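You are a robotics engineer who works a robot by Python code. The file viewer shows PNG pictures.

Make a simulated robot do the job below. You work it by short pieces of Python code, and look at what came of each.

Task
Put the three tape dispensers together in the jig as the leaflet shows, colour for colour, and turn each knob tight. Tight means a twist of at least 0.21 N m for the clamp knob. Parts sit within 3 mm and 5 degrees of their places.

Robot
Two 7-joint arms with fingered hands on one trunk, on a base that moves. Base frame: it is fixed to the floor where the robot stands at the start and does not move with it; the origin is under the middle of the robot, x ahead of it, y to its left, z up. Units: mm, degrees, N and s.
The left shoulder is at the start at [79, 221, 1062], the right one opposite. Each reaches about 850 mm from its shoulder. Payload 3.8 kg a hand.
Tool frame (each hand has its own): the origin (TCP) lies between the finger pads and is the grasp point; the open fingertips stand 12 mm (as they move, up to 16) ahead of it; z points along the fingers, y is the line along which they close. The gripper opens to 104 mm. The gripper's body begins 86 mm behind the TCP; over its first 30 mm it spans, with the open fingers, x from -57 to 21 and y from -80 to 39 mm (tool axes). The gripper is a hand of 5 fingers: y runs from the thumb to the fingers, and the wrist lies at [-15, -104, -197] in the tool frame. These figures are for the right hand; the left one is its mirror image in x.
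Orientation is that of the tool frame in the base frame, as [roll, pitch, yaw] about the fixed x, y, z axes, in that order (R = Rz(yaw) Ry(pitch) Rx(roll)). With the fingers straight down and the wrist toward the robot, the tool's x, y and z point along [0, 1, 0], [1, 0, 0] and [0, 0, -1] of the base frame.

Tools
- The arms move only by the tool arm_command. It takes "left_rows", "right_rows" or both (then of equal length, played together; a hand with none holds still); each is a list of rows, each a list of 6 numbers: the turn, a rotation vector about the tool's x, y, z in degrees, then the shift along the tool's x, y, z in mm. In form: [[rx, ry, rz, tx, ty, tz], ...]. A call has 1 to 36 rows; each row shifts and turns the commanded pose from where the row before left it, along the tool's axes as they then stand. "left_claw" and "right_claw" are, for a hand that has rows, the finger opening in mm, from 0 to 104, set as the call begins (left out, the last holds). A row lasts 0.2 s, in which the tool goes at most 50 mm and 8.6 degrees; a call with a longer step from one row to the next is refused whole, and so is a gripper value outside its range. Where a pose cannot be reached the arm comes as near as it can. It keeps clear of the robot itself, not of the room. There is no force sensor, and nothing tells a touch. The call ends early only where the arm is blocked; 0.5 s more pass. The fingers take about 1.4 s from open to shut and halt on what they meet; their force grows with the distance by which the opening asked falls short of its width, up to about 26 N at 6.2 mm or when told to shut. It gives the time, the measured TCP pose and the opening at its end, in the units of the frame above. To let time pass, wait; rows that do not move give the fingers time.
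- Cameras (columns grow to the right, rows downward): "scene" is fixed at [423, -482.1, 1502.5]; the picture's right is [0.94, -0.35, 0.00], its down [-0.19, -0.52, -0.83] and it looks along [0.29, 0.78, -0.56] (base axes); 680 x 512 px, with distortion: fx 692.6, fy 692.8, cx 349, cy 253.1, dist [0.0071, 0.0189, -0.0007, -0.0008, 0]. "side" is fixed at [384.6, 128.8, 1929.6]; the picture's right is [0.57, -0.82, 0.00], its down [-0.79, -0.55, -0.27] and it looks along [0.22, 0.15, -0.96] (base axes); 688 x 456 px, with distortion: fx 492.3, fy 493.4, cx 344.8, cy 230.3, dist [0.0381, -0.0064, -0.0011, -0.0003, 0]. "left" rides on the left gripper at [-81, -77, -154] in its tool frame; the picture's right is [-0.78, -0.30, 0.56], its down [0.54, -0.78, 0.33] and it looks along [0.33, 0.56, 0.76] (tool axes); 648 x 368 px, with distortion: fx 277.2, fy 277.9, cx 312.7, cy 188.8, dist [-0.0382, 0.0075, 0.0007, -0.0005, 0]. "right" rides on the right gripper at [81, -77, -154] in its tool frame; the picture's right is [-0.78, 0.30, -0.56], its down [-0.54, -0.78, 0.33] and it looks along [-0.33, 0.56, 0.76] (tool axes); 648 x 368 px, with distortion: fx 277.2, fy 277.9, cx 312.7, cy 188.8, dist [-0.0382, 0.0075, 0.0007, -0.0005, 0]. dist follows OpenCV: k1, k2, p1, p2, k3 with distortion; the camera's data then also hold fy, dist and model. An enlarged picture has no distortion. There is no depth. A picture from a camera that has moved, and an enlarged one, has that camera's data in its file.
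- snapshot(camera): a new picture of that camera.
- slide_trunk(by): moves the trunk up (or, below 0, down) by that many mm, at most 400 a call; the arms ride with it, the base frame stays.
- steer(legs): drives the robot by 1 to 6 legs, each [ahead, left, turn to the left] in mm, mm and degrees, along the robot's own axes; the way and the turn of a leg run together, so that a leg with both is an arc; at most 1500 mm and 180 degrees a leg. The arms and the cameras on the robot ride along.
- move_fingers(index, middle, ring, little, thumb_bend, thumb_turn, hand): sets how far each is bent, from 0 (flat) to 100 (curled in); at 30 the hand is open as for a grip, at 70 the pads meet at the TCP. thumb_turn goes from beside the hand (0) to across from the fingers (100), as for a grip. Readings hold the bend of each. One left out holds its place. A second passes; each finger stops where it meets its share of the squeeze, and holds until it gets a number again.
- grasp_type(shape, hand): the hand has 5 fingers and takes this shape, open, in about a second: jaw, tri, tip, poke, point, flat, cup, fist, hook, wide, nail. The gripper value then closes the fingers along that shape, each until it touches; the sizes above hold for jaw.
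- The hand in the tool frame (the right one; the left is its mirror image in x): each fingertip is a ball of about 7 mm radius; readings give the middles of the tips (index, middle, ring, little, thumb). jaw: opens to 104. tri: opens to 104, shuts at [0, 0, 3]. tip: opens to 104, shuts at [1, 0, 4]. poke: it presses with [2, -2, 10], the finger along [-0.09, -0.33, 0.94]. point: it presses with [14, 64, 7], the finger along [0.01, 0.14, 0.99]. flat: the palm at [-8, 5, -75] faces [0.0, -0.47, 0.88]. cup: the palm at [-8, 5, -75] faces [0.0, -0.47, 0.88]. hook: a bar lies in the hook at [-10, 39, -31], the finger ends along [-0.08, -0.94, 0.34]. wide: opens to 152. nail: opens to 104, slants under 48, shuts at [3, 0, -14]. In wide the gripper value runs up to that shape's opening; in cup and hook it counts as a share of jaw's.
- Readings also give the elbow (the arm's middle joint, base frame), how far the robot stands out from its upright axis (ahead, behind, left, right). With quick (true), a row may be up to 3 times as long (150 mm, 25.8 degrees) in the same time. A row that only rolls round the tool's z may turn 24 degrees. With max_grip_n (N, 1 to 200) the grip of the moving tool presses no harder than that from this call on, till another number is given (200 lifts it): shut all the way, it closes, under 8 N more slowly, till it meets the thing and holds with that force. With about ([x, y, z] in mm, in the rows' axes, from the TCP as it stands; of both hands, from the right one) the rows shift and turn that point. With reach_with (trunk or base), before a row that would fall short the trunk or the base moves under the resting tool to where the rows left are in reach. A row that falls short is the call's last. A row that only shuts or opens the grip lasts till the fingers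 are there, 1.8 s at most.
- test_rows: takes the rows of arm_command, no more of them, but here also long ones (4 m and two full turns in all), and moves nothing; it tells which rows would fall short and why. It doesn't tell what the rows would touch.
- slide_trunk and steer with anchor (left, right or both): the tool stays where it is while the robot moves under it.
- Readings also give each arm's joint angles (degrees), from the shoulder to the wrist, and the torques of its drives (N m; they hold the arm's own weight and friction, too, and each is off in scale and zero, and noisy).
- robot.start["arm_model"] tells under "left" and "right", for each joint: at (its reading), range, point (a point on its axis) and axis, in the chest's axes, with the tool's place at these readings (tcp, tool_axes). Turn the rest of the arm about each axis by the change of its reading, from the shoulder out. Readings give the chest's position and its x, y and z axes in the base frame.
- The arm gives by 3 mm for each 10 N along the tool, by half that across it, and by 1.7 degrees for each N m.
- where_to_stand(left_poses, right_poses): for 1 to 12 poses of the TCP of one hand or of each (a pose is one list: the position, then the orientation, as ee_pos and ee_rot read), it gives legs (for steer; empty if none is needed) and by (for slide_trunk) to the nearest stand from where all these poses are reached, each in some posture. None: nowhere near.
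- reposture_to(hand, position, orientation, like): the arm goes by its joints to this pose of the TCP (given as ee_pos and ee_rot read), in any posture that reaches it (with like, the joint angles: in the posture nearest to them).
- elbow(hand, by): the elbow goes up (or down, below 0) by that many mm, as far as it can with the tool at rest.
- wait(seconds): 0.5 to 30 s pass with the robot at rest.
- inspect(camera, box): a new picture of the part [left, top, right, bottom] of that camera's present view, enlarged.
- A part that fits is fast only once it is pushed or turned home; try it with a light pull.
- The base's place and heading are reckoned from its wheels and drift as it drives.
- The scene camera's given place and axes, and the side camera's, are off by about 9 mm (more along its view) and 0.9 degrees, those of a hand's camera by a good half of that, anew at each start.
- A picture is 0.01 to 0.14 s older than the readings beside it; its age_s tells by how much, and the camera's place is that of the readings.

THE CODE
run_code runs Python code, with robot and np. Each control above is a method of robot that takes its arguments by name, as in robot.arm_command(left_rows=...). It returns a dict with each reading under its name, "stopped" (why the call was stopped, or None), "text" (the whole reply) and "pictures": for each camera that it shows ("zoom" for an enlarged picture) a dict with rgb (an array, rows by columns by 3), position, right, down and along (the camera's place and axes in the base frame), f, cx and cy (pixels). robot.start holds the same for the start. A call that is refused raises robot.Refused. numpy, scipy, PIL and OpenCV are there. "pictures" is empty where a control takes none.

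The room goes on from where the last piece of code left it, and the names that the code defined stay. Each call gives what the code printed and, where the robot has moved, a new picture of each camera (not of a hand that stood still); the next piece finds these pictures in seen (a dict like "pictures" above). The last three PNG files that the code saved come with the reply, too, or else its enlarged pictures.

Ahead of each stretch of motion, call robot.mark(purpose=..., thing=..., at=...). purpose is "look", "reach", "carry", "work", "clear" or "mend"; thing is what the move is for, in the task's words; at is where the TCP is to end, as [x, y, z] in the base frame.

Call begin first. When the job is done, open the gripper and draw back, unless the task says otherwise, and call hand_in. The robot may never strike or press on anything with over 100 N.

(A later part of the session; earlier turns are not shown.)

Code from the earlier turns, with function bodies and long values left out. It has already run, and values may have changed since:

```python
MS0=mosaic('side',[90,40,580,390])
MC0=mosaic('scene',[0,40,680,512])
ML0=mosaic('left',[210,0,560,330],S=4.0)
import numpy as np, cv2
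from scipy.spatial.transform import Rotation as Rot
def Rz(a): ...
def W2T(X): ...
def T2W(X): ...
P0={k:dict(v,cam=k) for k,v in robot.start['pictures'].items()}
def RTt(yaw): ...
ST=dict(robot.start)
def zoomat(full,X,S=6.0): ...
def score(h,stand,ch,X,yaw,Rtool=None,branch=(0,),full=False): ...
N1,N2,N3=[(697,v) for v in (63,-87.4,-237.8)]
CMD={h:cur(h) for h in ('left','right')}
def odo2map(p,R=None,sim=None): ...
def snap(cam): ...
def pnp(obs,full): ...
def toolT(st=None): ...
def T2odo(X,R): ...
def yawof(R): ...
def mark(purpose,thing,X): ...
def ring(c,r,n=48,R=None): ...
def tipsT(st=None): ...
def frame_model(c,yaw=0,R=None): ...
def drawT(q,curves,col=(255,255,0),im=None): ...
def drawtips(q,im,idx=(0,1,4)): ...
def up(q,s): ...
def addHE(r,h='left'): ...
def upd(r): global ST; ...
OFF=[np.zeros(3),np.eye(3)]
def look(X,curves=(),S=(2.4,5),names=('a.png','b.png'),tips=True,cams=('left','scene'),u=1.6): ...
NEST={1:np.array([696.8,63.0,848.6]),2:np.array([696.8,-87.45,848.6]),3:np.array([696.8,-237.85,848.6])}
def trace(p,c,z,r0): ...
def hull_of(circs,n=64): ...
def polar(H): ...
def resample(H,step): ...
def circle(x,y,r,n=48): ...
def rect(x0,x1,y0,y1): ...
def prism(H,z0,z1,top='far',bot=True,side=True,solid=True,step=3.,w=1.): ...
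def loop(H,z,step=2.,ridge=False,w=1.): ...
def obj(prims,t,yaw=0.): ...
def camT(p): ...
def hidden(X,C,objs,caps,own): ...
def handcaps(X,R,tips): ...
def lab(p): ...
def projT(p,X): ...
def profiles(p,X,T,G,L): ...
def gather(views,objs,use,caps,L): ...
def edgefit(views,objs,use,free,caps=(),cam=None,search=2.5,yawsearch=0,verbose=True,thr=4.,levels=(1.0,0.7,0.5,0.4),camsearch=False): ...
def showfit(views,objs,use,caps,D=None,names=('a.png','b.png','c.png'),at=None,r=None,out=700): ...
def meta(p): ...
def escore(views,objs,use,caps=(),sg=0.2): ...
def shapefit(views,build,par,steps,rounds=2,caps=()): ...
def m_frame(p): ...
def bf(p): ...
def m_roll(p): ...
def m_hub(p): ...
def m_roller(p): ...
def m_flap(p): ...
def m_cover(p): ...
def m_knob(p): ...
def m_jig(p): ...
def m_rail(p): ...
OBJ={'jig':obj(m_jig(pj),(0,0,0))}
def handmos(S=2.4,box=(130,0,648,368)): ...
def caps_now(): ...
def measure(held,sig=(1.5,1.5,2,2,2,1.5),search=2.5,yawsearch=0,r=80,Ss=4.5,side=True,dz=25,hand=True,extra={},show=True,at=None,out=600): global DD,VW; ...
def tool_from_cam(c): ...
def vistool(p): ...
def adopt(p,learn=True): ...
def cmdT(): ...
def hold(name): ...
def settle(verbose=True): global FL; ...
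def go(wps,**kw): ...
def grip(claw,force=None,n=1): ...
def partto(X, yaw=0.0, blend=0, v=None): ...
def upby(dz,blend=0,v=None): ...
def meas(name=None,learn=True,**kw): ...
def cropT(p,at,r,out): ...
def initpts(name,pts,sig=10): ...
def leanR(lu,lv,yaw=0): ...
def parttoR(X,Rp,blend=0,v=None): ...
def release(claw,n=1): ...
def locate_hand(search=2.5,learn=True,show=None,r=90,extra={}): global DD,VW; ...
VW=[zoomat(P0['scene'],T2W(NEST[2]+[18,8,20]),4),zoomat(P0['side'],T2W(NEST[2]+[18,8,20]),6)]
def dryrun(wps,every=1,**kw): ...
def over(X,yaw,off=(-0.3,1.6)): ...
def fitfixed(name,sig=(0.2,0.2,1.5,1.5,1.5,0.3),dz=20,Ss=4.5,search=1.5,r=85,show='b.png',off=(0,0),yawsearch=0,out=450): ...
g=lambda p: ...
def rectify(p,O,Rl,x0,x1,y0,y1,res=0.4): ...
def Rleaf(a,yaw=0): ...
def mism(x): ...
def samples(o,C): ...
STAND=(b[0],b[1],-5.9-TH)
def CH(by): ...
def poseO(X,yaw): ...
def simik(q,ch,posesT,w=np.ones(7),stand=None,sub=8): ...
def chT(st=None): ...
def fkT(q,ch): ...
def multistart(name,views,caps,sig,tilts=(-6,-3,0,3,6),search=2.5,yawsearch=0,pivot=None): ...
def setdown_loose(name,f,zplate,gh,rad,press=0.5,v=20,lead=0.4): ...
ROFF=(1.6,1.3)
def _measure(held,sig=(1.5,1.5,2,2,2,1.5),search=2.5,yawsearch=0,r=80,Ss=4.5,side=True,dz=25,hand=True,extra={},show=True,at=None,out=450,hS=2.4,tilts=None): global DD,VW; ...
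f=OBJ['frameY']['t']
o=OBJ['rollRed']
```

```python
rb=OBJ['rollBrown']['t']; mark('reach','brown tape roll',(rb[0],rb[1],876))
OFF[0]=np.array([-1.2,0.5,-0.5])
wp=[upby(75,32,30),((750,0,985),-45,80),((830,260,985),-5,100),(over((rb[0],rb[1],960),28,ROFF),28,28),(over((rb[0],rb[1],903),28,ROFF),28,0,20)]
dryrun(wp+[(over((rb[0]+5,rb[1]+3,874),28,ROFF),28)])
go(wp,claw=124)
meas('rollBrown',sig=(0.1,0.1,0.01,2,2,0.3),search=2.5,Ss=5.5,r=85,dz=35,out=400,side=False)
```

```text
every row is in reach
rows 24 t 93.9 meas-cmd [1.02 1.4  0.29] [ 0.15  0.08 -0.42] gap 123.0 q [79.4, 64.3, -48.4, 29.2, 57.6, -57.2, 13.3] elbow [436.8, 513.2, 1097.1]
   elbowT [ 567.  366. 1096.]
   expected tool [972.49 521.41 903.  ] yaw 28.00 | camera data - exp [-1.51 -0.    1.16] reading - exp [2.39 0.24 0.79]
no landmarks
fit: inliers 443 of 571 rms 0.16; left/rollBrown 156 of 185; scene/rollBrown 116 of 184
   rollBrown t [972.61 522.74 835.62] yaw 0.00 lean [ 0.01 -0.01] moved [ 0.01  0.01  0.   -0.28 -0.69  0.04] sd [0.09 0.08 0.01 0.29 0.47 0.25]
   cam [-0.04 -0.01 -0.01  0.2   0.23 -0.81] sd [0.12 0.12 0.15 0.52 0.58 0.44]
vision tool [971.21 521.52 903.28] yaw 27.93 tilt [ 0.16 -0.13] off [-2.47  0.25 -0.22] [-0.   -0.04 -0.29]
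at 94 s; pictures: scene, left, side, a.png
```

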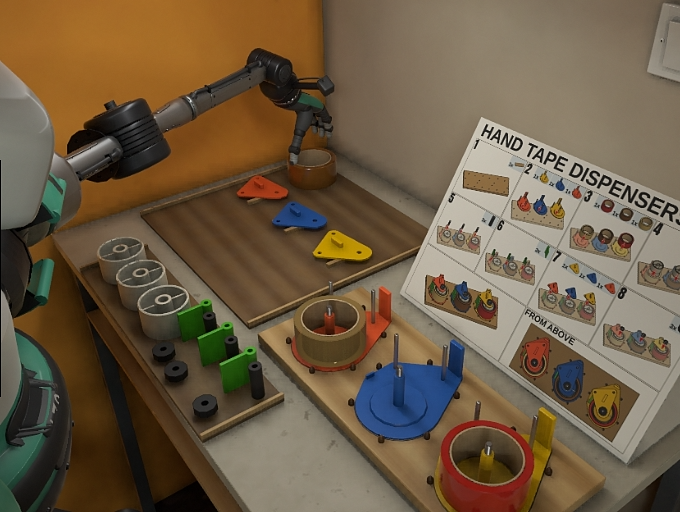

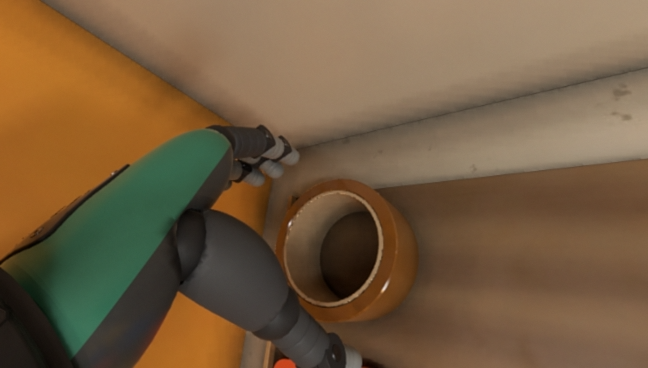

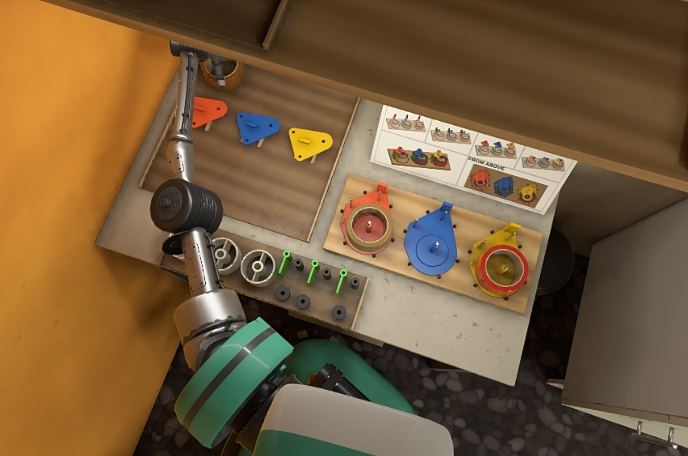

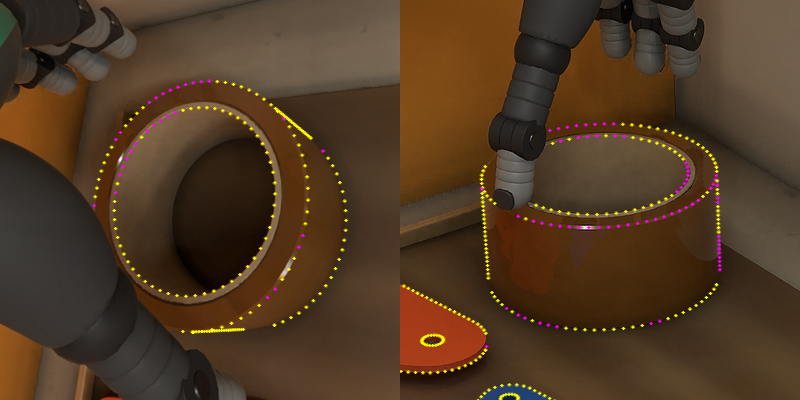

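```python
rb=OBJ['rollBrown']['t']; ROFF=(1.6,2.6)
go([(over((rb[0],rb[1],876.5),28,ROFF),28,0,14)],claw=118)
grip(90)
print(ST['left_fingertips'])
meas('rollBrown',sig=(1,1,0.01,2,2,0.7),search=2.5,Ss=5.5,r=85,dz=35,out=400,side=False); hold('rollBrown')
f=OBJ['frameB']['t']
wp=[partto((965,520,890),0,25,25),partto((815,240,940),-45,100),partto((745,30,950),-75,60),partto((f[0],f[1],948),-88,22),partto((f[0],f[1],868),-88,0,18)]
dryrun(wp)
for w,o in zip(wp,simik(ST['left_joint angles'],chT(),[w[:2] for w in wp])): print(w[0],np.round(o[0]),np.round(o[1]),np.round(o[2:]))
```

```text
rows 3 t 94.9 meas-cmd [1.16 0.3  1.06] [ 0.07  0.17 -0.3 ] gap 117.8 q [76.3, 63.0, -48.0, 27.9, 58.1, -54.5, 14.0] elbow [439.3, 509.9, 1084.4]
   elbowT [ 569.  362. 1083.]
   expected tool [971.07 520.1  876.5 ] yaw 28.00 | camera data - exp [ 1.34 -2.46  0.78] reading - exp [ 3.49 -0.97  1.29]
gap 94.9 tips [[-6.4, 57.0, 3.2], [10.7, 55.9, 4.7]] [0.5, -53.0, 4.7] t 96.2
   expected tool [971.07 520.1  876.5 ] yaw 28.00 | camera data - exp [ 1.33 -2.6   1.18] reading - exp [ 3.43 -1.16  1.69]
[[-6.4, 57.0, 3.2], [10.7, 55.9, 4.7], [27.8, 51.0, -0.5], [42.5, 51.1, -15.2], [0.5, -53.0, 4.7]]
no landmarks
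fit: inliers 356 of 497 rms 0.15; left/rollBrown 103 of 130; scene/rollBrown 83 of 163
   rollBrown t [973.5  522.08 835.47] yaw -0.00 lean [ 0.15 -0.  ] moved [-0.01  0.14 -0.    0.88 -0.66 -0.15] sd [0.18 0.22 0.01 0.49 0.7  0.41]
   cam [ 0.02  0.04  0.02 -0.42  0.39  0.31] sd [0.13 0.14 0.15 0.61 0.72 0.57]
vision tool [971.86 517.94 878.01] yaw 28.15 tilt [-0.13 -0.05] off [-1.1  -1.61  1.28] [-0.09  0.07 -0.14]
in hand [ 2.87  3.5  42.52]
every row is in reach
[963.25 515.86 932.53] [ 76.  70. -48.  41.  58. -62.  19.] [ 549.  389. 1098.] [   0.   29. 1086.  389.]
[810.83 238.31 982.53] [ 64. 100. -49. 113.  83. -59.  25.] [ 439.  460. 1158.] [   0.   31. 1097.  460.]
[740.55  30.62 992.53] [ 70.  72. -46. 122.  77. -73.  22.] [ 539.  397. 1090.] [   0.   22. 1090.  460.]
[693.24 -85.31 990.53] [ 76.  51. -52. 120.  71. -79.  23.] [ 597.  311. 1061.] [   0.   22. 1061.  393.]
[693.24 -85.31 910.53] [ 67.  54. -57. 121.  62. -70.  23.] [ 581.  325. 1035.] [   0.   23. 1035.  325.]
at 96 s; pictures: scene, left, side, a.png
```

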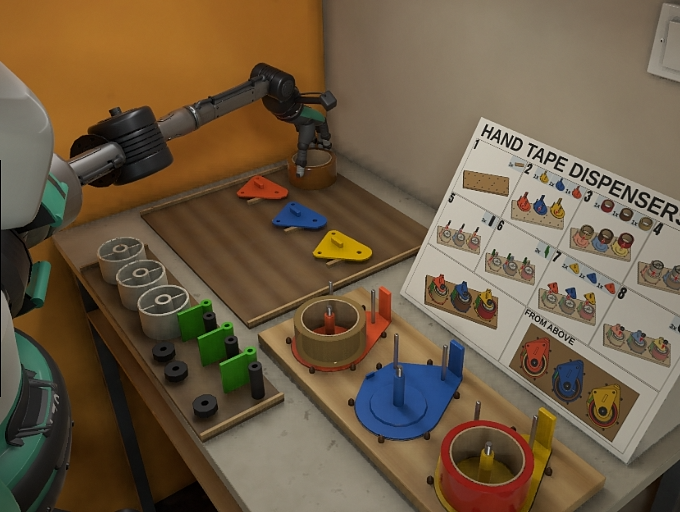

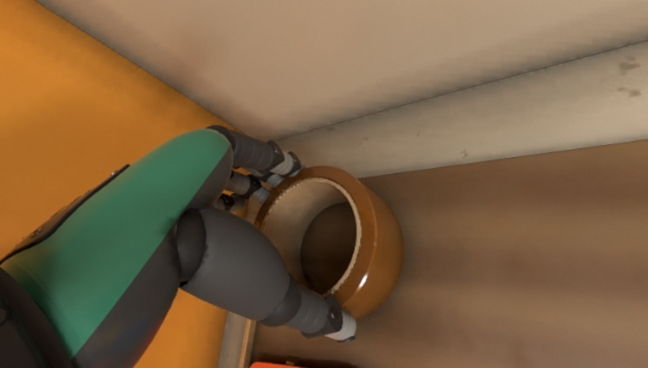

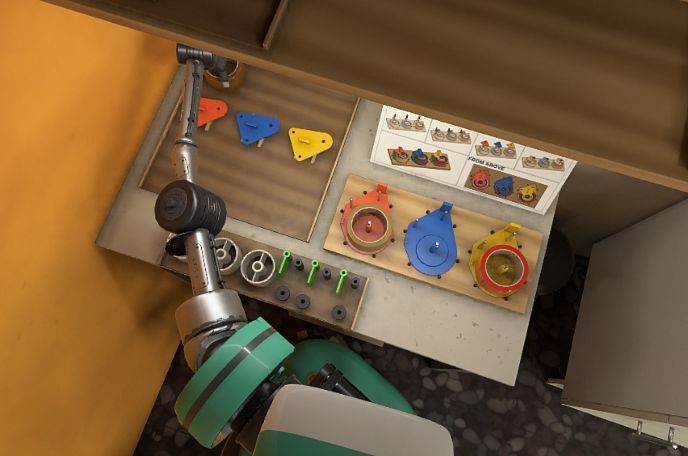

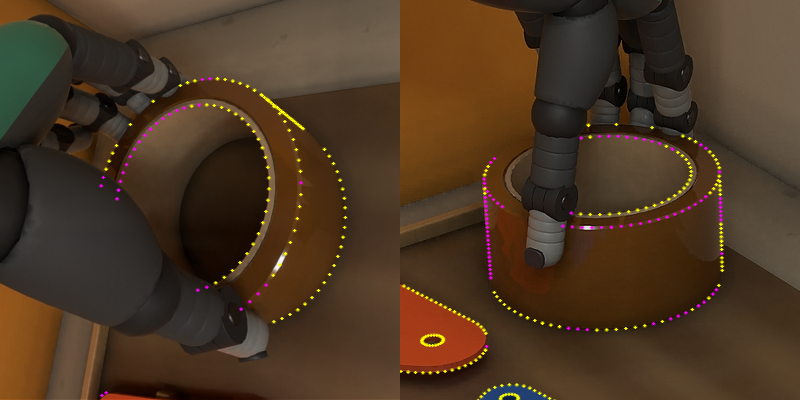

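```python
mark('carry','brown tape roll',f+[0,0,45]); OFF[0]=np.array([-1.2,0.8,-0.4])
go(wp)
print(ST['left_fingertips'])
meas(sig=(3,3,0.01,2,2,3),search=2.5,Ss=4,r=85,dz=20,out=400,tilts=(-4,0,4))
```

```text
rows 22 t 101.1 meas-cmd [1.5  0.5  0.36] [-0.06  0.31  0.  ] gap 96.1 q [68.8, 53.9, -58.5, 120.0, 63.4, -69.4, 23.4] elbow [465.0, 478.7, 1039.8]
   elbowT [ 585.  325. 1039.]
   expected tool [693.24 -85.31 910.53] yaw -59.85 | camera data - exp [0.16 1.56 0.57] reading - exp [ 2.51 -1.05  0.76]
[[-5.8, 54.9, 3.7], [11.2, 54.5, 4.0], [28.2, 49.1, 0.9], [42.2, 48.4, -14.0], [-0.6, -53.8, 3.3]]
fit: inliers 1213 of 1544 rms 0.18; left/rollBrown 105 of 120; scene/rollBrown 100 of 146; side/rollBrown 77 of 95
   rollBrown t [699.44 -82.97 867.68] yaw -87.91 lean [-3.24 -2.54] moved [-0.03  0.04  0.    0.01 -0.   -0.02] sd [0.23 0.14 0.01 0.11 0.16 0.15]
   cam [-0.01  0.   -0.01  0.07  0.06 -0.07] sd [0.06 0.04 0.03 0.13 0.22 0.24]
vision tool [693.66 -84.73 911.13] yaw -59.56 tilt [-0.39 -0.02] off [-0.96  1.48  0.2 ] [-0.17  0.39  0.15]
in hand [ 6.13  1.54 43.41]
at 101 s; pictures: scene, left, side, a.png
```

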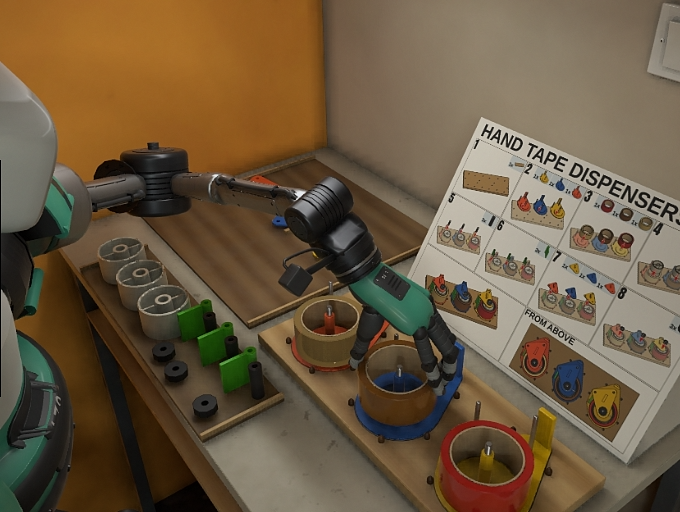

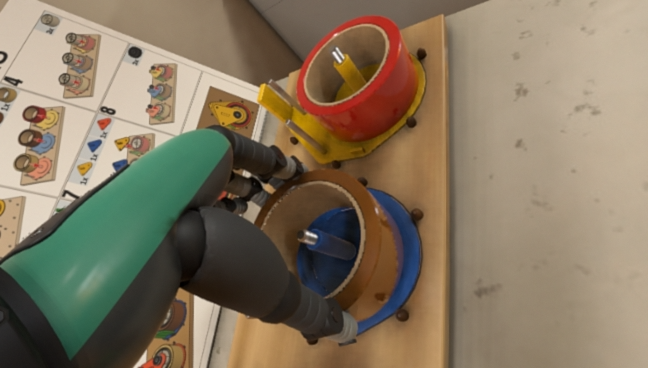

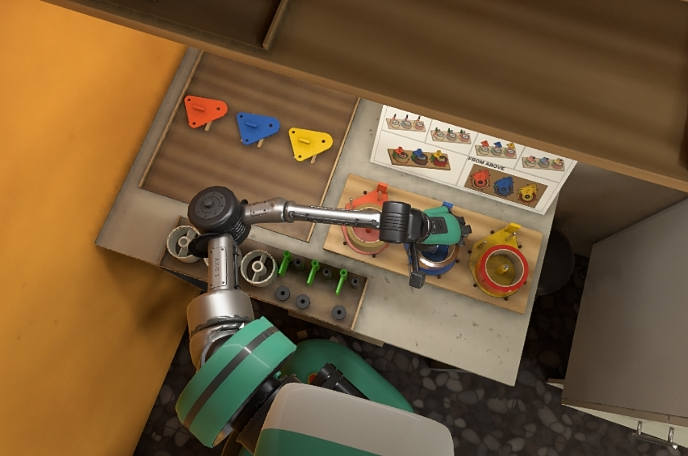

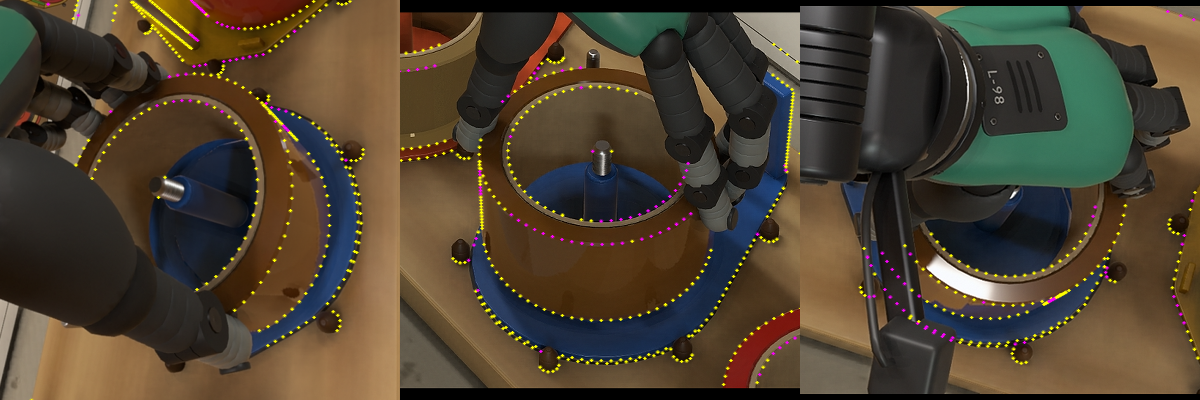

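```python
go([partto((f[0],f[1],860),-88,2,10),partto((f[0],f[1],852.9),-88,0,4)])
meas(sig=(1,1,0.01,1.5,1.5,1.5),search=2,Ss=4,r=85,dz=20,out=350)
o=OBJ['rollBrown']
if abs(o['t'][2]-853.6)<1.3 and np.linalg.norm((o['t']-f)[:2])<1.5:
    mark('clear','brown tape roll',cmdT()[0]+[0,0,60]); release(118)
    meas('rollBrown',sig=(1,1,0.01,1.5,1.5,1.5),search=1.5,Ss=4,r=85,dz=20,out=350)
```

```text
rows 5 t 102.3 meas-cmd [ 0.09 -0.4   1.15] [ 0.19  0.15 -0.16] gap 96.1 q [67.7, 54.9, -59.4, 118.4, 66.4, -65.1, 22.0] elbow [458.2, 484.7, 1036.5]
   elbowT [ 580.  333. 1036.]
   expected tool [694.12 -86.74 896.64] yaw -59.58 | camera data - exp [-0.28  0.45 -0.86] reading - exp [ 0.48 -2.1   0.95]
fit: inliers 1235 of 1577 rms 0.18; left/rollBrown 100 of 124; scene/rollBrown 111 of 151; side/rollBrown 75 of 105
   rollBrown t [696.47 -87.17 854.38] yaw -88.00 lean [-0.17 -0.1 ] moved [ 0.1  -0.17  0.   -0.96 -0.26  1.48] sd [0.22 0.14 0.01 0.12 0.16 0.14]
   cam [ 0.01  0.01 -0.02  0.11  0.01  0.06] sd [0.06 0.04 0.03 0.13 0.21 0.25]
vision tool [692.96 -87.27 897.85] yaw -60.00 tilt [-3.4  -2.37] off [-1.92  0.64  1.41] [ 0.05  0.21 -0.27]
in hand [ 6.22  1.4  43.14]
gap 118.0 tips [[-5.5, 65.8, -2.3], [11.6, 65.0, 0.4]] [-2.1, -66.1, -1.6] t 103.8
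   expected tool [692.96 -87.27 897.85] yaw -60.00 | camera data - exp [ 0.51 -0.44 -2.44] reading - exp [ 1.19 -2.37 -2.26]
fit: inliers 1241 of 1590 rms 0.19; left/rollBrown 121 of 141; scene/rollBrown 130 of 190; side/rollBrown 78 of 106
   rollBrown t [696.29 -86.76 854.11] yaw -88.00 lean [-0.2  -0.08] moved [-0.01 -0.03 -0.   -0.18  0.41 -0.27] sd [0.2  0.13 0.01 0.11 0.15 0.14]
   cam [ 0.01  0.01 -0.02  0.08  0.03  0.11] sd [0.06 0.04 0.03 0.14 0.21 0.24]
vision tool [692.91 -87.25 896.88] yaw -59.98 tilt [-3.44 -2.16] off [-1.98  0.64  0.44] [ 0.24  0.3  -0.25]
at 104 s; pictures: scene, left, side, a.png
```

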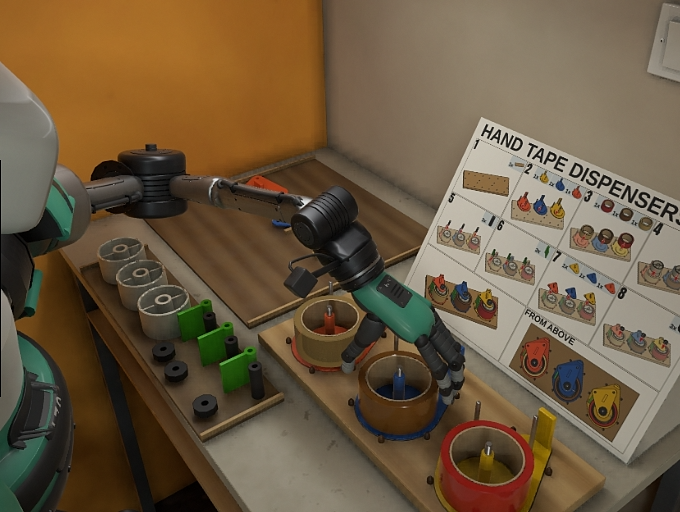

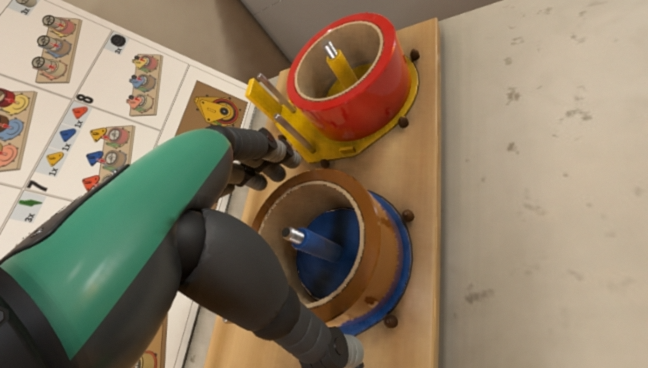

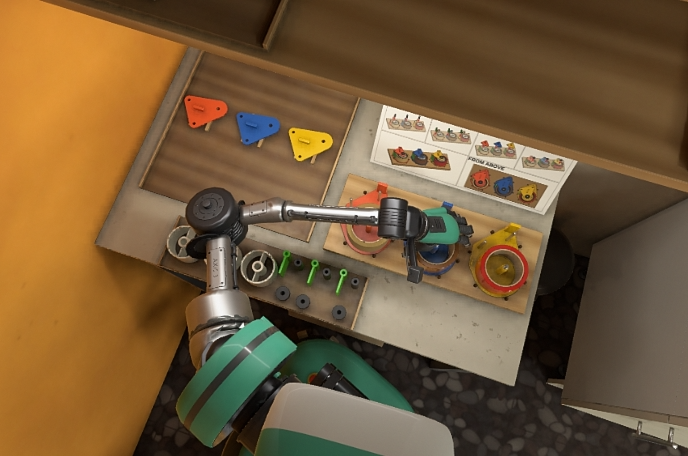

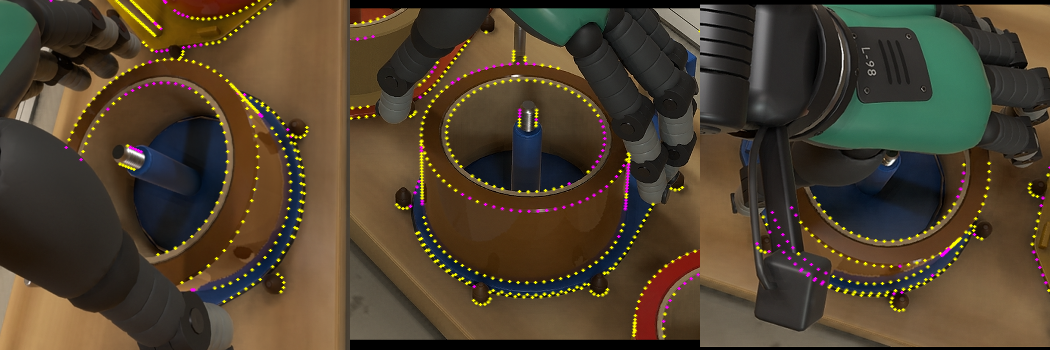

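```python
def CH(by):
    pitch=np.interp(by,[-150,0,55,230,307],[26,14,9.5,0.9,0]); x=np.interp(by,[-150,0,55,230,307],[120,37.7,15.5,-29,-34])
    return np.array([x,1.5,1077+by]),Rot.from_euler('y',pitch,degrees=True).as_matrix()
def table(L,bys=(230,270,300)):
    for by in bys: print(by,[round(float(score('left',STAND,CH(by),X,y)[0])) for X,y in L])
for a in (30,15,0,-20):
    print('hub',a); table([((538,264,880),a),((550,264,950),a),((538,436,880),a),(N1+(970,),a-90),(N3+(910,),a-90),(N3+(970,),a-90)])
for a in (0,-45,-90):
    print('roller',a); table([((572,183,882),a),((572,53,882),a),((572,183,950),a),((773,63,970),a),((773,-238,900),a),((773,-238,970),a)])
for a in (-45,-90,-120):
    print('flap',a); table([((582,213,882),a),((582,83,882),a),((582,213,950),a),((737,118,970),a),((737,-183,900),a),((737,-183,970),a)])
```

```text
hub 30
230 [6, -8, 22, 43, 41, 44]
270 [18, 1, 23, 47, 37, 42]
300 [21, 9, 23, 49, 33, 40]
hub 15
230 [6, -8, 22, 40, 40, 44]
270 [18, 1, 23, 43, 35, 41]
300 [20, 9, 23, 47, 31, 38]
hub 0
230 [8, -6, 24, 37, 38, 42]
270 [18, 3, 24, 41, 32, 39]
300 [20, 11, 26, 42, 27, 35]
hub -20
230 [14, 0, 28, 33, 30, 35]
270 [20, 9, 28, 36, 13, 31]
300 [21, 16, 29, 38, -99, 27]
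roller 0
230 [10, 20, -5, 35, 20, 25]
270 [21, 30, 4, 39, 11, 22]
300 [27, 39, 12, 43, -99, 18]
roller -45
230 [21, 21, 7, 45, 33, 38]
270 [31, 31, 15, 49, 27, 35]
300 [31, 40, 22, 52, 19, 32]
roller -90
230 [36, 39, 29, 39, -99, 28]
270 [39, 49, 35, 41, -99, -99]
300 [40, 47, 37, 44, -99, -99]
flap -45
230 [25, 22, 12, 43, 46, 51]
270 [32, 32, 20, 47, 41, 48]
300 [32, 39, 27, 50, 36, 45]
flap -90
230 [35, 41, 32, 35, 41, 48]
270 [38, 48, 34, 38, 34, 44]
300 [38, 46, 36, 40, 27, 40]
flap -120
230 [31, 35, 26, 29, -99, 35]
270 [32, 38, 28, 31, -99, 16]
300 [30, 37, 31, 34, -99, -99]
at 104 s; pictures: none, as the robot has not moved
```

```python
h3=OBJ['hub3']['t']; mark('reach','hub',(h3[0],h3[1],880))
go([upby(75,30,30),((730,150,975),-45)],claw=95)
r=upd(robot.slide_trunk(by=220,anchor='left')); 
for k in ('left_ee_pos','left_joint angles','right_ee_pos','chest position','chest axes','trunk travel left (down, up)'): print(k,r[k])
print(CMD['left'][0],W2T(odo2map(r['left_elbow'])))
r=upd(robot.grasp_type(shape='tri',hand='left')); settle()
wp=[(over((h3[0],h3[1],925),10),10),(over((h3[0],h3[1],880),10),10),(over((h3[0]+10,h3[1],945),10),10),((680,150,985),-40),((697,-238,980),-80),((697,-238,910),-80),((697,-238,980),-80),((640,200,970),-20),((538,436,925),10),((538,436,880),10)]
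dryrun(wp)
for w,o in zip(wp,simik(ST['left_joint angles'],chT(),[(np.array(w[0],float),RTt(w[1])) for w in wp])): print(w[0],np.round(o[0]),np.round(o[1]),np.round(o[2:]))
```

```text
rows 10 t 106.4 meas-cmd [ 1.64  0.13 -1.97] [-0.17  0.18  0.04] gap 95.9 q [69.4, 100.6, -55.0, 125.6, 94.6, -54.2, 5.2] elbow [279.1, 566.2, 1161.9]
   elbowT [ 431.  461. 1161.]
   expected tool [730. 150. 975.] yaw -45.00 | camera data - exp [ 1.77  1.35 -2.34] reading - exp [ 3.32 -1.51 -2.41]
left_ee_pos [657.4, 352.1, 973.0]
left_joint angles [48.1, 81.0, -76.2, 106.5, 68.4, -28.4, 10.5]
right_ee_pos [385.7, -327.0, 785.1]
chest position [159.8, 64.2, 1357.4]
chest axes [[0.9948, -0.102, -0.0031], [0.102, 0.9948, 0.0], [0.003, -0.0003, 1.0]]
trunk travel left (down, up) [-429.0, 28.0]
[655.86 351.37 975.47] [ 458.33  444.43 1312.19]
   expected tool [730. 150. 975.] yaw -45.00 | camera data - exp [ 1.63  1.64 -2.08] reading - exp [ 2.6   0.99 -3.31]
every row is in reach
[536.05 263.56 925.  ] [ 32.  98. -97. 139.  -9. -59. 123.] [ 396.  478. 1366.] [   0.    5. 1316.  478.]
[536.05 263.56 880.  ] [  30.   90. -100.  130.  -13.  -60.  127.] [ 414.  470. 1330.] [   0.    7. 1330.  477.]
[546.05 263.56 945.  ] [ 34. 102. -95. 141.  -5. -58. 120.] [ 388.  480. 1381.] [   0.    3. 1337.  480.]
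(680, 150, 985) [ 41.  88. -72. 120.  49. -30.  34.] [ 433.  461. 1335.] [   0.    3. 1335.  480.]
(697, -238, 980) [ 61.  17. -75.  66.  71. -48. -15.] [ 554.  162. 1225.] [   0.   24. 1223.  458.]
(697, -238, 910) [ 56.  12. -76.  55.  73. -41. -23.] [ 536.  141. 1200.] [   0.   35. 1200.  160.]
(697, -238, 980) [ 61.  17. -75.  66.  71. -48. -14.] [ 554.  162. 1225.] [   0.   36. 1203.  162.]
(640, 200, 970) [ 32.  97. -74. 130.  19. -36.  78.] [ 410.  473. 1366.] [   0.   14. 1222.  473.]
(538, 436, 925) [  45.  117. -115.  122.  -30.  -27.  137.] [ 319.  487. 1426.] [   0.   13. 1371.  487.]
(538, 436, 880) [  49.  108. -123.  114.  -36.  -30.  144.] [ 346.  490. 1390.] [   0.   24. 1390.  490.]
at 111 s; pictures: scene, right, left, side
```

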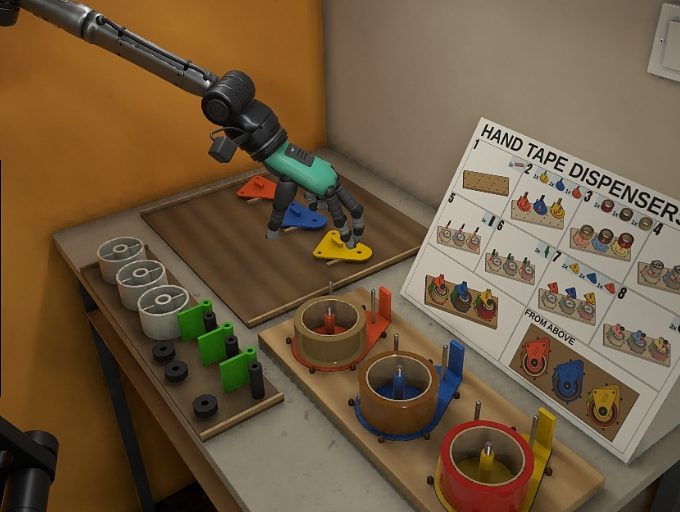

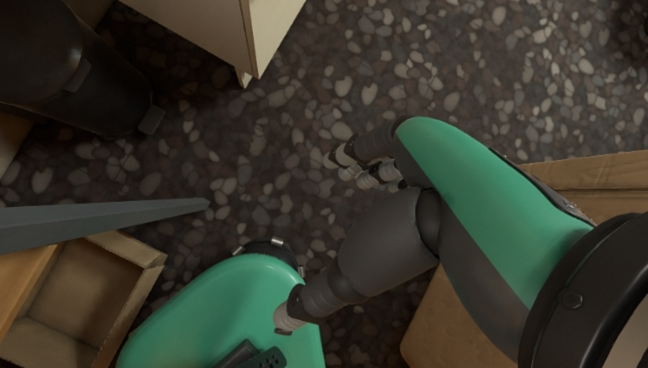

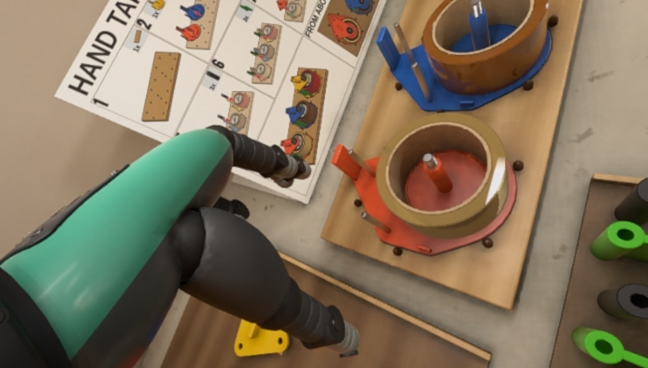

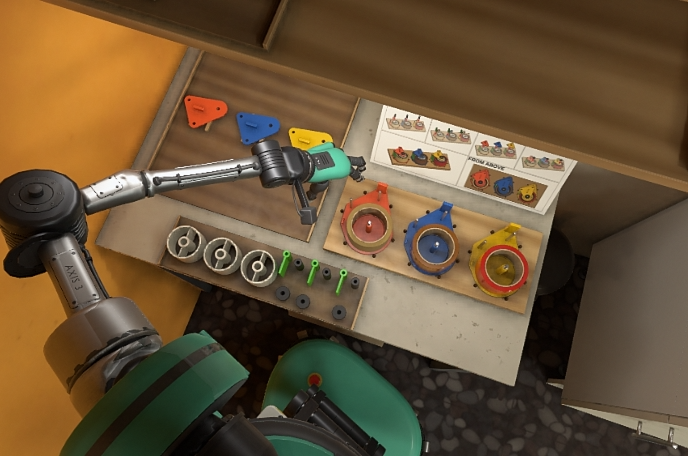

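```python
def station(i,names,sigs,show='b.png',Ss=4.2,out=420,r=85,hand=None,dz=35):
    X=NEST[i]+[15,8,dz]; V=[zoomat(P0['scene'],T2W(X),Ss),zoomat(P0['side'],T2W(X),6)]; caps=caps_now()
    D=edgefit(V,OBJ,list(OBJ),dict(zip(names,sigs)),caps,search=1.2,levels=(0.8,0.6,0.5,0.4))
    if show: showfit(V,OBJ,None,caps,D,at=X,r=r,out=out,names=(show,))
FR={1:'frameR',2:'frameB',3:'frameY'}; RL={1:'rollTan',2:'rollBrown',3:'rollRed'}
SF=[0.001,0.001,0.8,0.8,0.8,0.001]
for i,nm in zip((1,2,3),('a.png','b.png','c.png')):
    o=OBJ[FR[i]]; o['R']=Rz(np.degrees(np.arctan2(o['R'][1,0],o['R'][0,0]))); o['t'][2]=850.45
    o=OBJ[RL[i]]; o['R']=np.eye(3)
    station(i,[FR[i],RL[i]],[SF,[0.001,0.001,0.001,0.8,0.8,0.5]],show=nm)
r=upd(robot.elbow(hand='left',by=-150)); print(r['left_joint angles'],W2T(odo2map(r['left_elbow']))); settle()
for w,o in zip(wp,simik(ST['left_joint angles'],chT(),[(np.array(w[0],float),RTt(w[1])) for w in wp])): print(w[0],np.round(o[0]),np.round(o[1]),np.round(o[2:]))
```

```text
fit: inliers 1011 of 1319 rms 0.19; scene/frameR 198 of 203; scene/rollTan 143 of 213; side/frameR 203 of 265; side/rollTan 141 of 210
   frameR t [696.9   62.56 850.45] yaw -0.41 lean [0. 0.] moved [-0.    0.   -0.1   0.09  0.1  -0.  ] sd [0.   0.   0.09 0.07 0.09 0.  ]
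   rollTan t [696.62  61.56 853.9 ] yaw 0.00 lean [-0.  0.] moved [-0.   -0.    0.   -0.03 -0.17  0.09] sd [0.   0.   0.   0.08 0.1  0.15]
fit: inliers 1094 of 1445 rms 0.20; scene/frameB 189 of 198; scene/rollBrown 133 of 211; side/frameB 207 of 246; side/rollBrown 136 of 211
   frameB t [697.6  -86.8  850.45] yaw -0.19 lean [-0.  0.] moved [-0.   -0.    0.04  0.16  0.11 -0.  ] sd [0.   0.   0.08 0.07 0.09 0.  ]
   rollBrown t [696.28 -86.57 853.97] yaw 0.00 lean [-0.  0.] moved [-0.   -0.    0.   -0.02  0.19 -0.14] sd [0.   0.   0.   0.08 0.08 0.16]
fit: inliers 809 of 1082 rms 0.18; scene/frameY 144 of 147; scene/rollRed 138 of 195; side/frameY 202 of 229; side/rollRed 117 of 211
   frameY t [ 696.77 -236.95  850.45] yaw -0.10 lean [0. 0.] moved [-0.    0.   -0.01  0.09  0.12  0.  ] sd [0.   0.   0.08 0.07 0.09 0.  ]
   rollRed t [ 696.4  -236.45  853.88] yaw 0.00 lean [-0.  0.] moved [-0.   -0.    0.   -0.08  0.22 -0.08] sd [0.   0.   0.   0.08 0.08 0.16]
[-6.2, 49.4, -0.5, 106.5, 56.2, -57.4, -11.4] [ 388.98  403.66 1164.29]
   expected tool [730. 150. 975.] yaw -45.00 | camera data - exp [ 1.08  0.87 -1.31] reading - exp [ 2.07  0.63 -3.31]
[536.05 263.56 925.  ] [-55.   9.  20. 138.   3. -54.  33.] [ 114.  340. 1169.] [   0.    6. 1152.  421.]
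[536.05 263.56 880.  ] [-52.   8.  17. 130.  -1. -48.  33.] [ 119.  329. 1158.] [   0.    7. 1158.  338.]
[546.05 263.56 945.  ] [-53.  11.  22. 141.   5. -58.  33.] [ 124.  346. 1165.] [   0.    3. 1159.  346.]
(680, 150, 985) [-20.  49.   7. 120.  48. -59.   0.] [ 345.  424. 1169.] [   0.    3. 1154.  425.]
(697, -238, 980) [ 43.   5. -40.  66.  45. -64. -27.] [ 497.  131. 1158.] [   0.   24. 1121.  421.]
(697, -238, 910) [ 41.   2. -41.  54.  47. -55. -34.] [ 485.  118. 1151.] [   0.   25. 1151.  130.]
(697, -238, 980) [ 43.   5. -40.  66.  45. -64. -27.] [ 497.  131. 1158.] [   0.   26. 1152.  131.]
(640, 200, 970) [-38.  42.  17. 130.  31. -57.  21.] [ 273.  433. 1174.] [   0.   14. 1114.  433.]
(538, 436, 925) [-66.  21.  44. 122.  41. -38.  15.] [ 124.  407. 1231.] [   4.    0. 1175.  433.]
(538, 436, 880) [-61.  21.  39. 114.  38. -33.  14.] [ 133.  400. 1210.] [   0.    1. 1210.  406.]
at 114 s; pictures: scene, side, a.png, b.png, c.png
```

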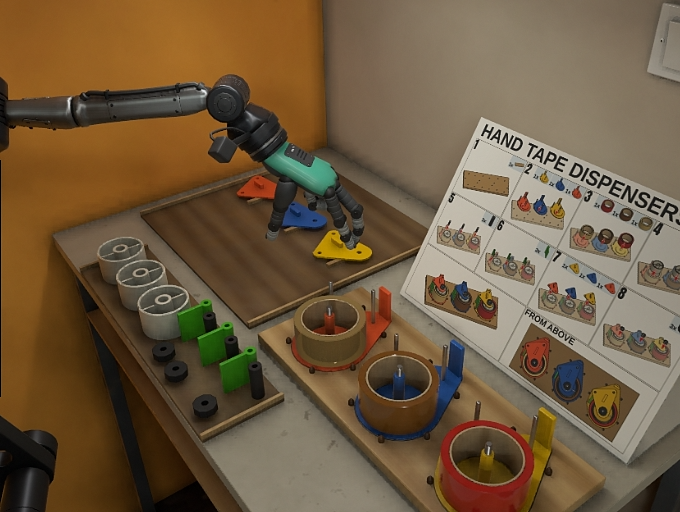

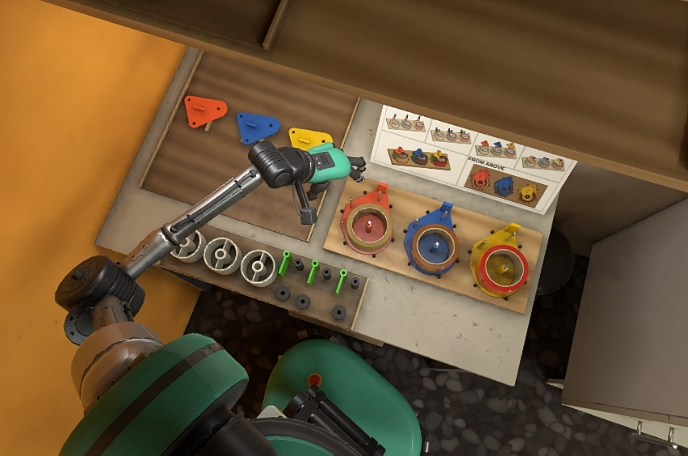

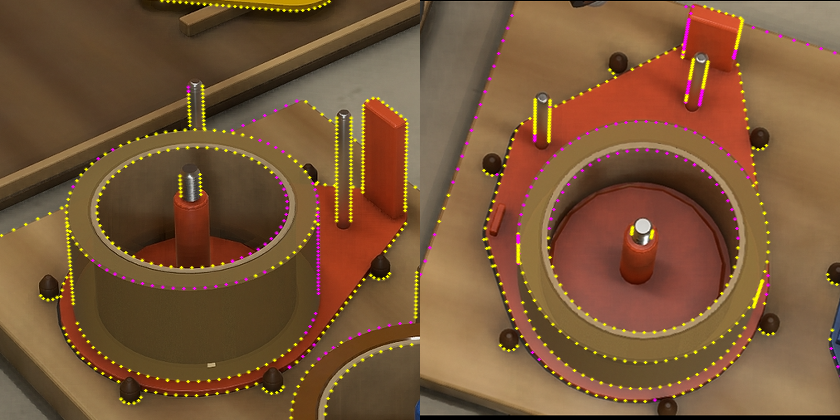

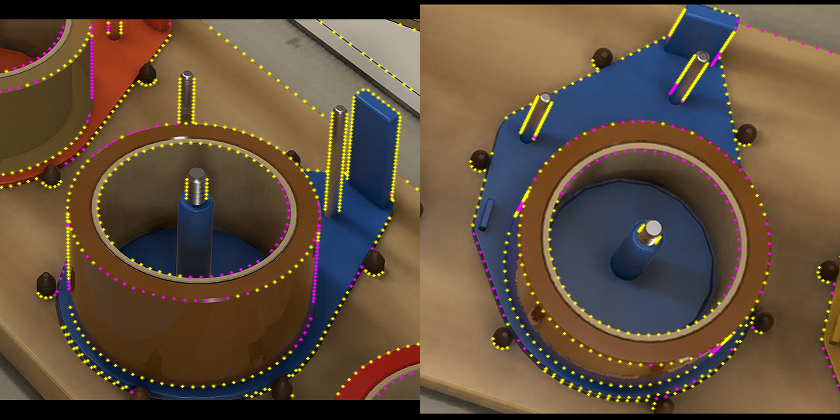

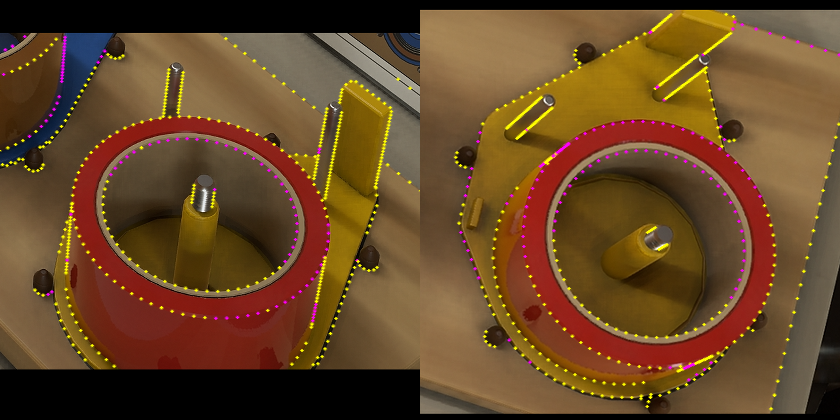

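```python
HOFF=(0,2.5)
OFF[0]=np.array([-1.0,0,-0.5])
go([(over((h3[0]+15,h3[1],935),10,HOFF),10,25),(over((h3[0],h3[1],903),10,HOFF),10,0,18)],claw=94)
meas('hub3',sig=(0.1,0.1,1,2,2,0.3),search=2,Ss=5,r=70,dz=35,out=400)
```

```text
rows 11 t 116.2 meas-cmd [-0.38  1.71  0.29] [ 0.37  0.26 -0.26] gap 95.0 q [-55.0, 12.5, 18.0, 134.5, 0.1, -50.6, 37.9] elbow [14.8, 371.5, 1173.3]
   elbowT [ 122.  349. 1172.]
   expected tool [535.21 263.11 903.  ] yaw 10.00 | camera data - exp [-1.88  1.42  1.15] reading - exp [1.08 1.47 0.79]
fit: inliers 2529 of 3040 rms 0.16; left/hub3 187 of 268; scene/hub3 171 of 260; side/hub3 108 of 131
   hub3 t [537.5  263.44 835.46] yaw -0.05 lean [ 0.01 -0.04] moved [ 0.04  0.01 -0.05 -0.17 -0.11 -0.24] sd [0.08 0.08 0.63 0.08 0.1  0.11]
   cam [ 0.01  0.01  0.    0.04 -0.04  0.06] sd [0.02 0.02 0.01 0.07 0.09 0.1 ]
vision tool [533.58 264.33 904.45] yaw 10.02 tilt [0.09 0.1 ] off [-2.91  0.71  0.95] [ 0.36  0.24 -0.23]
at 116 s; pictures: scene, left, side, a.png
```

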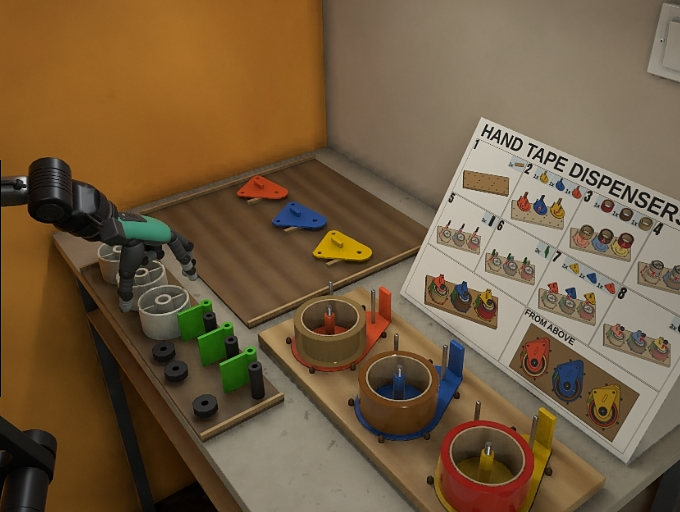

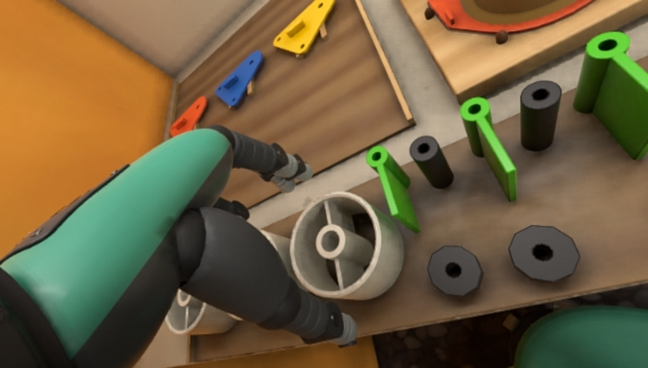

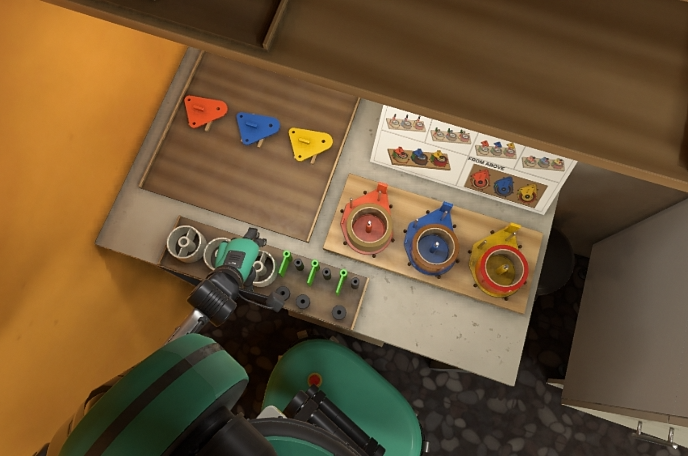

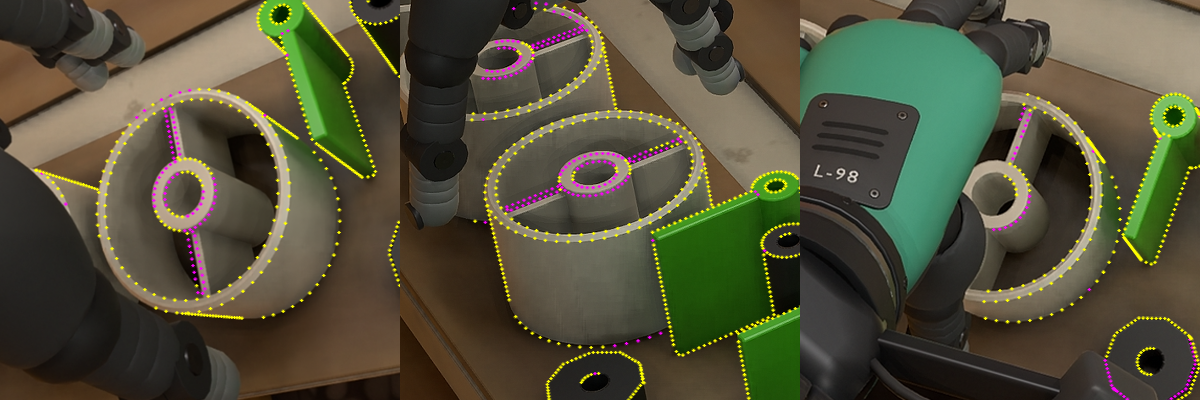

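```python
def m_hub(p): return [prism(circle(0,0,p['ro']),0,p['h'],top='all',step=4),loop(circle(0,0,p['ri']),p['h'],step=4),loop(circle(0,0,p['rt']),p['ht']),loop(circle(0,0,p['rb']),p['ht']),loop(rect(13,31,-p['sw'],p['sw']),p['hs'],w=0.8),loop(rect(-31,-13,-p['sw'],p['sw']),p['hs'],w=0.8)]
for m in (0,):
    _hidden=hidden
def hidden(X,C,objs,caps,own):
    if own.startswith('hub'):
        o=objs[own]; x=(X-o['t'])@o['R']; inner=np.hypot(x[:,0],x[:,1])<34.5
        h=_hidden(X,C,objs,caps,own); h2=_hidden(X,C,{k:v for k,v in objs.items() if k!=own},caps,own)
        return np.where(inner,h2,h)
    return _hidden(X,C,objs,caps,own)
ph2=dict(ro=37.15,ri=33.45,rt=12.0,rb=7.55,sw=1.3,h=46.7,ht=47.4,hs=44.5,z=835.45,u=537.55,v=263.45)
ph2=shapefit(VW+[MS0,MC0,ML0],lambda p:({'hub3':obj(m_hub(p),(p['u'],p['v'],p['z']))},['hub3']),ph2,dict(hs=.7,ht=.3,sw=.15,h=.2,rt=.1,rb=.1,ro=.1,ri=.15,u=.1,v=.1),rounds=3,caps=caps_now())
for k in ('hub1','hub2','hub3'): OBJ[k]['prims']=m_hub(ph2); OBJ[k]['t'][2]=835.45
meas('hub3',sig=(0.1,0.1,1,2,2,0.3),search=1,Ss=5,r=50,dz=35,out=450)
```

```text
{'ro': 37.25, 'ri': 33.43, 'rt': 11.97, 'rb': 7.56, 'sw': 1.45, 'h': 46.69, 'ht': 47.89, 'hs': 43.75, 'z': 835.45, 'u': 537.51, 'v': 263.5} 4.93
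fit: inliers 2798 of 3083 rms 0.15; left/hub3 265 of 274; scene/hub3 252 of 258; side/hub3 137 of 139
   hub3 t [537.52 263.57 835.38] yaw -0.20 lean [ 0.05 -0.06] moved [ 0.02  0.04 -0.15  0.02  0.14 -0.07] sd [0.08 0.08 0.21 0.07 0.09 0.08]
   cam [ 0.01  0.03 -0.    0.02  0.    0.17] sd [0.02 0.02 0.01 0.07 0.08 0.09]
vision tool [533.57 264.36 904.52] yaw 10.01 tilt [0.08 0.09] off [-2.93  0.73  1.02] [ 0.35  0.25 -0.24]
at 116 s; pictures: a.png
```

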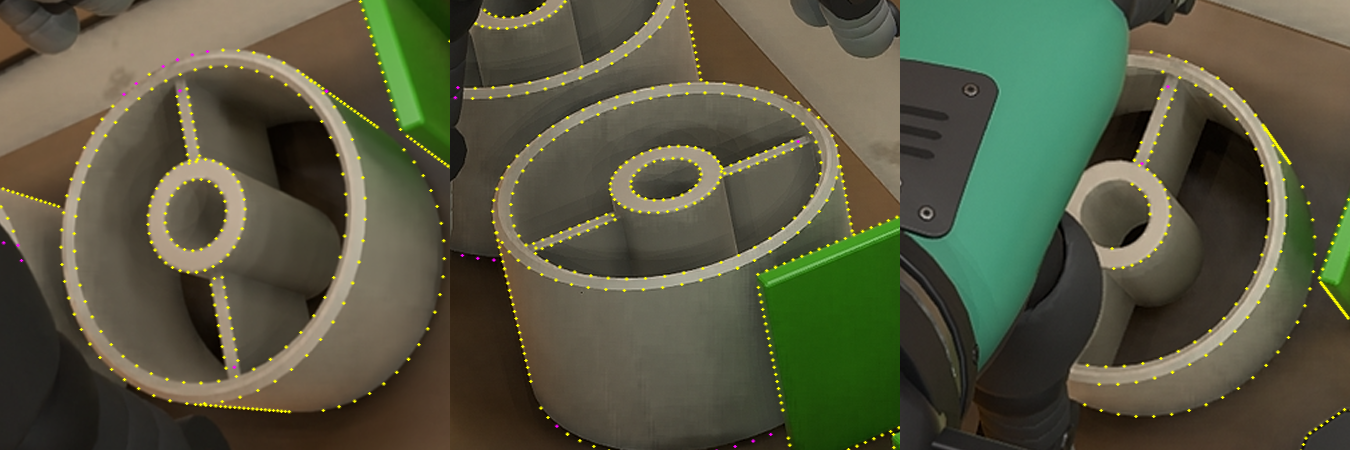

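```python
h3=OBJ['hub3']['t']
go([(over((h3[0],h3[1],880),10,HOFF),10,0,12)],claw=90)
grip(66)
meas('hub3',sig=(1,1,2,2,2,0.7),search=2,yawsearch=1.5,Ss=5,r=60,dz=35,out=450); hold('hub3')
```

```text
rows 3 t 117.4 meas-cmd [-0.75  0.96 -1.09] [-0.01  0.3  -0.35] gap 89.8 q [-52.6, 12.1, 16.4, 129.4, -1.0, -47.7, 37.8] elbow [18.9, 370.7, 1165.0]
   elbowT [ 126.  347. 1164.]
   expected tool [535.06 263.14 880.  ] yaw 10.00 | camera data - exp [ 1.28 -0.2  -2.01] reading - exp [ 2.15 -0.4  -2.11]
gap 68.3 tips [[-8.0, 41.2, 4.7], [9.1, 40.6, 3.8]] [0.8, -40.6, 4.1] t 118.9
   expected tool [535.06 263.14 880.  ] yaw 10.00 | camera data - exp [ 1.45  0.02 -2.16] reading - exp [ 2.33 -0.14 -2.21]
fit: inliers 2456 of 2727 rms 0.15; left/hub3 202 of 208; scene/hub3 207 of 216; side/hub3 96 of 97
   hub3 t [537.12 264.31 835.4 ] yaw -0.76 lean [ 0.13 -0.28] moved [ 0.22  0.09 -0.56 -0.41  0.74  0.02] sd [0.12 0.13 0.27 0.11 0.12 0.09]
   cam [ 0.    0.02  0.   -0.01  0.01  0.14] sd [0.02 0.02 0.01 0.07 0.08 0.09]
vision tool [536.23 263.55 878.27] yaw 9.99 tilt [-0.24 -0.35] off [-1.92  1.46 -0.71] [-0.05  0.38 -0.26]
in hand [ 0.81  1.22 42.86]
at 119 s; pictures: scene, left, side, a.png
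```

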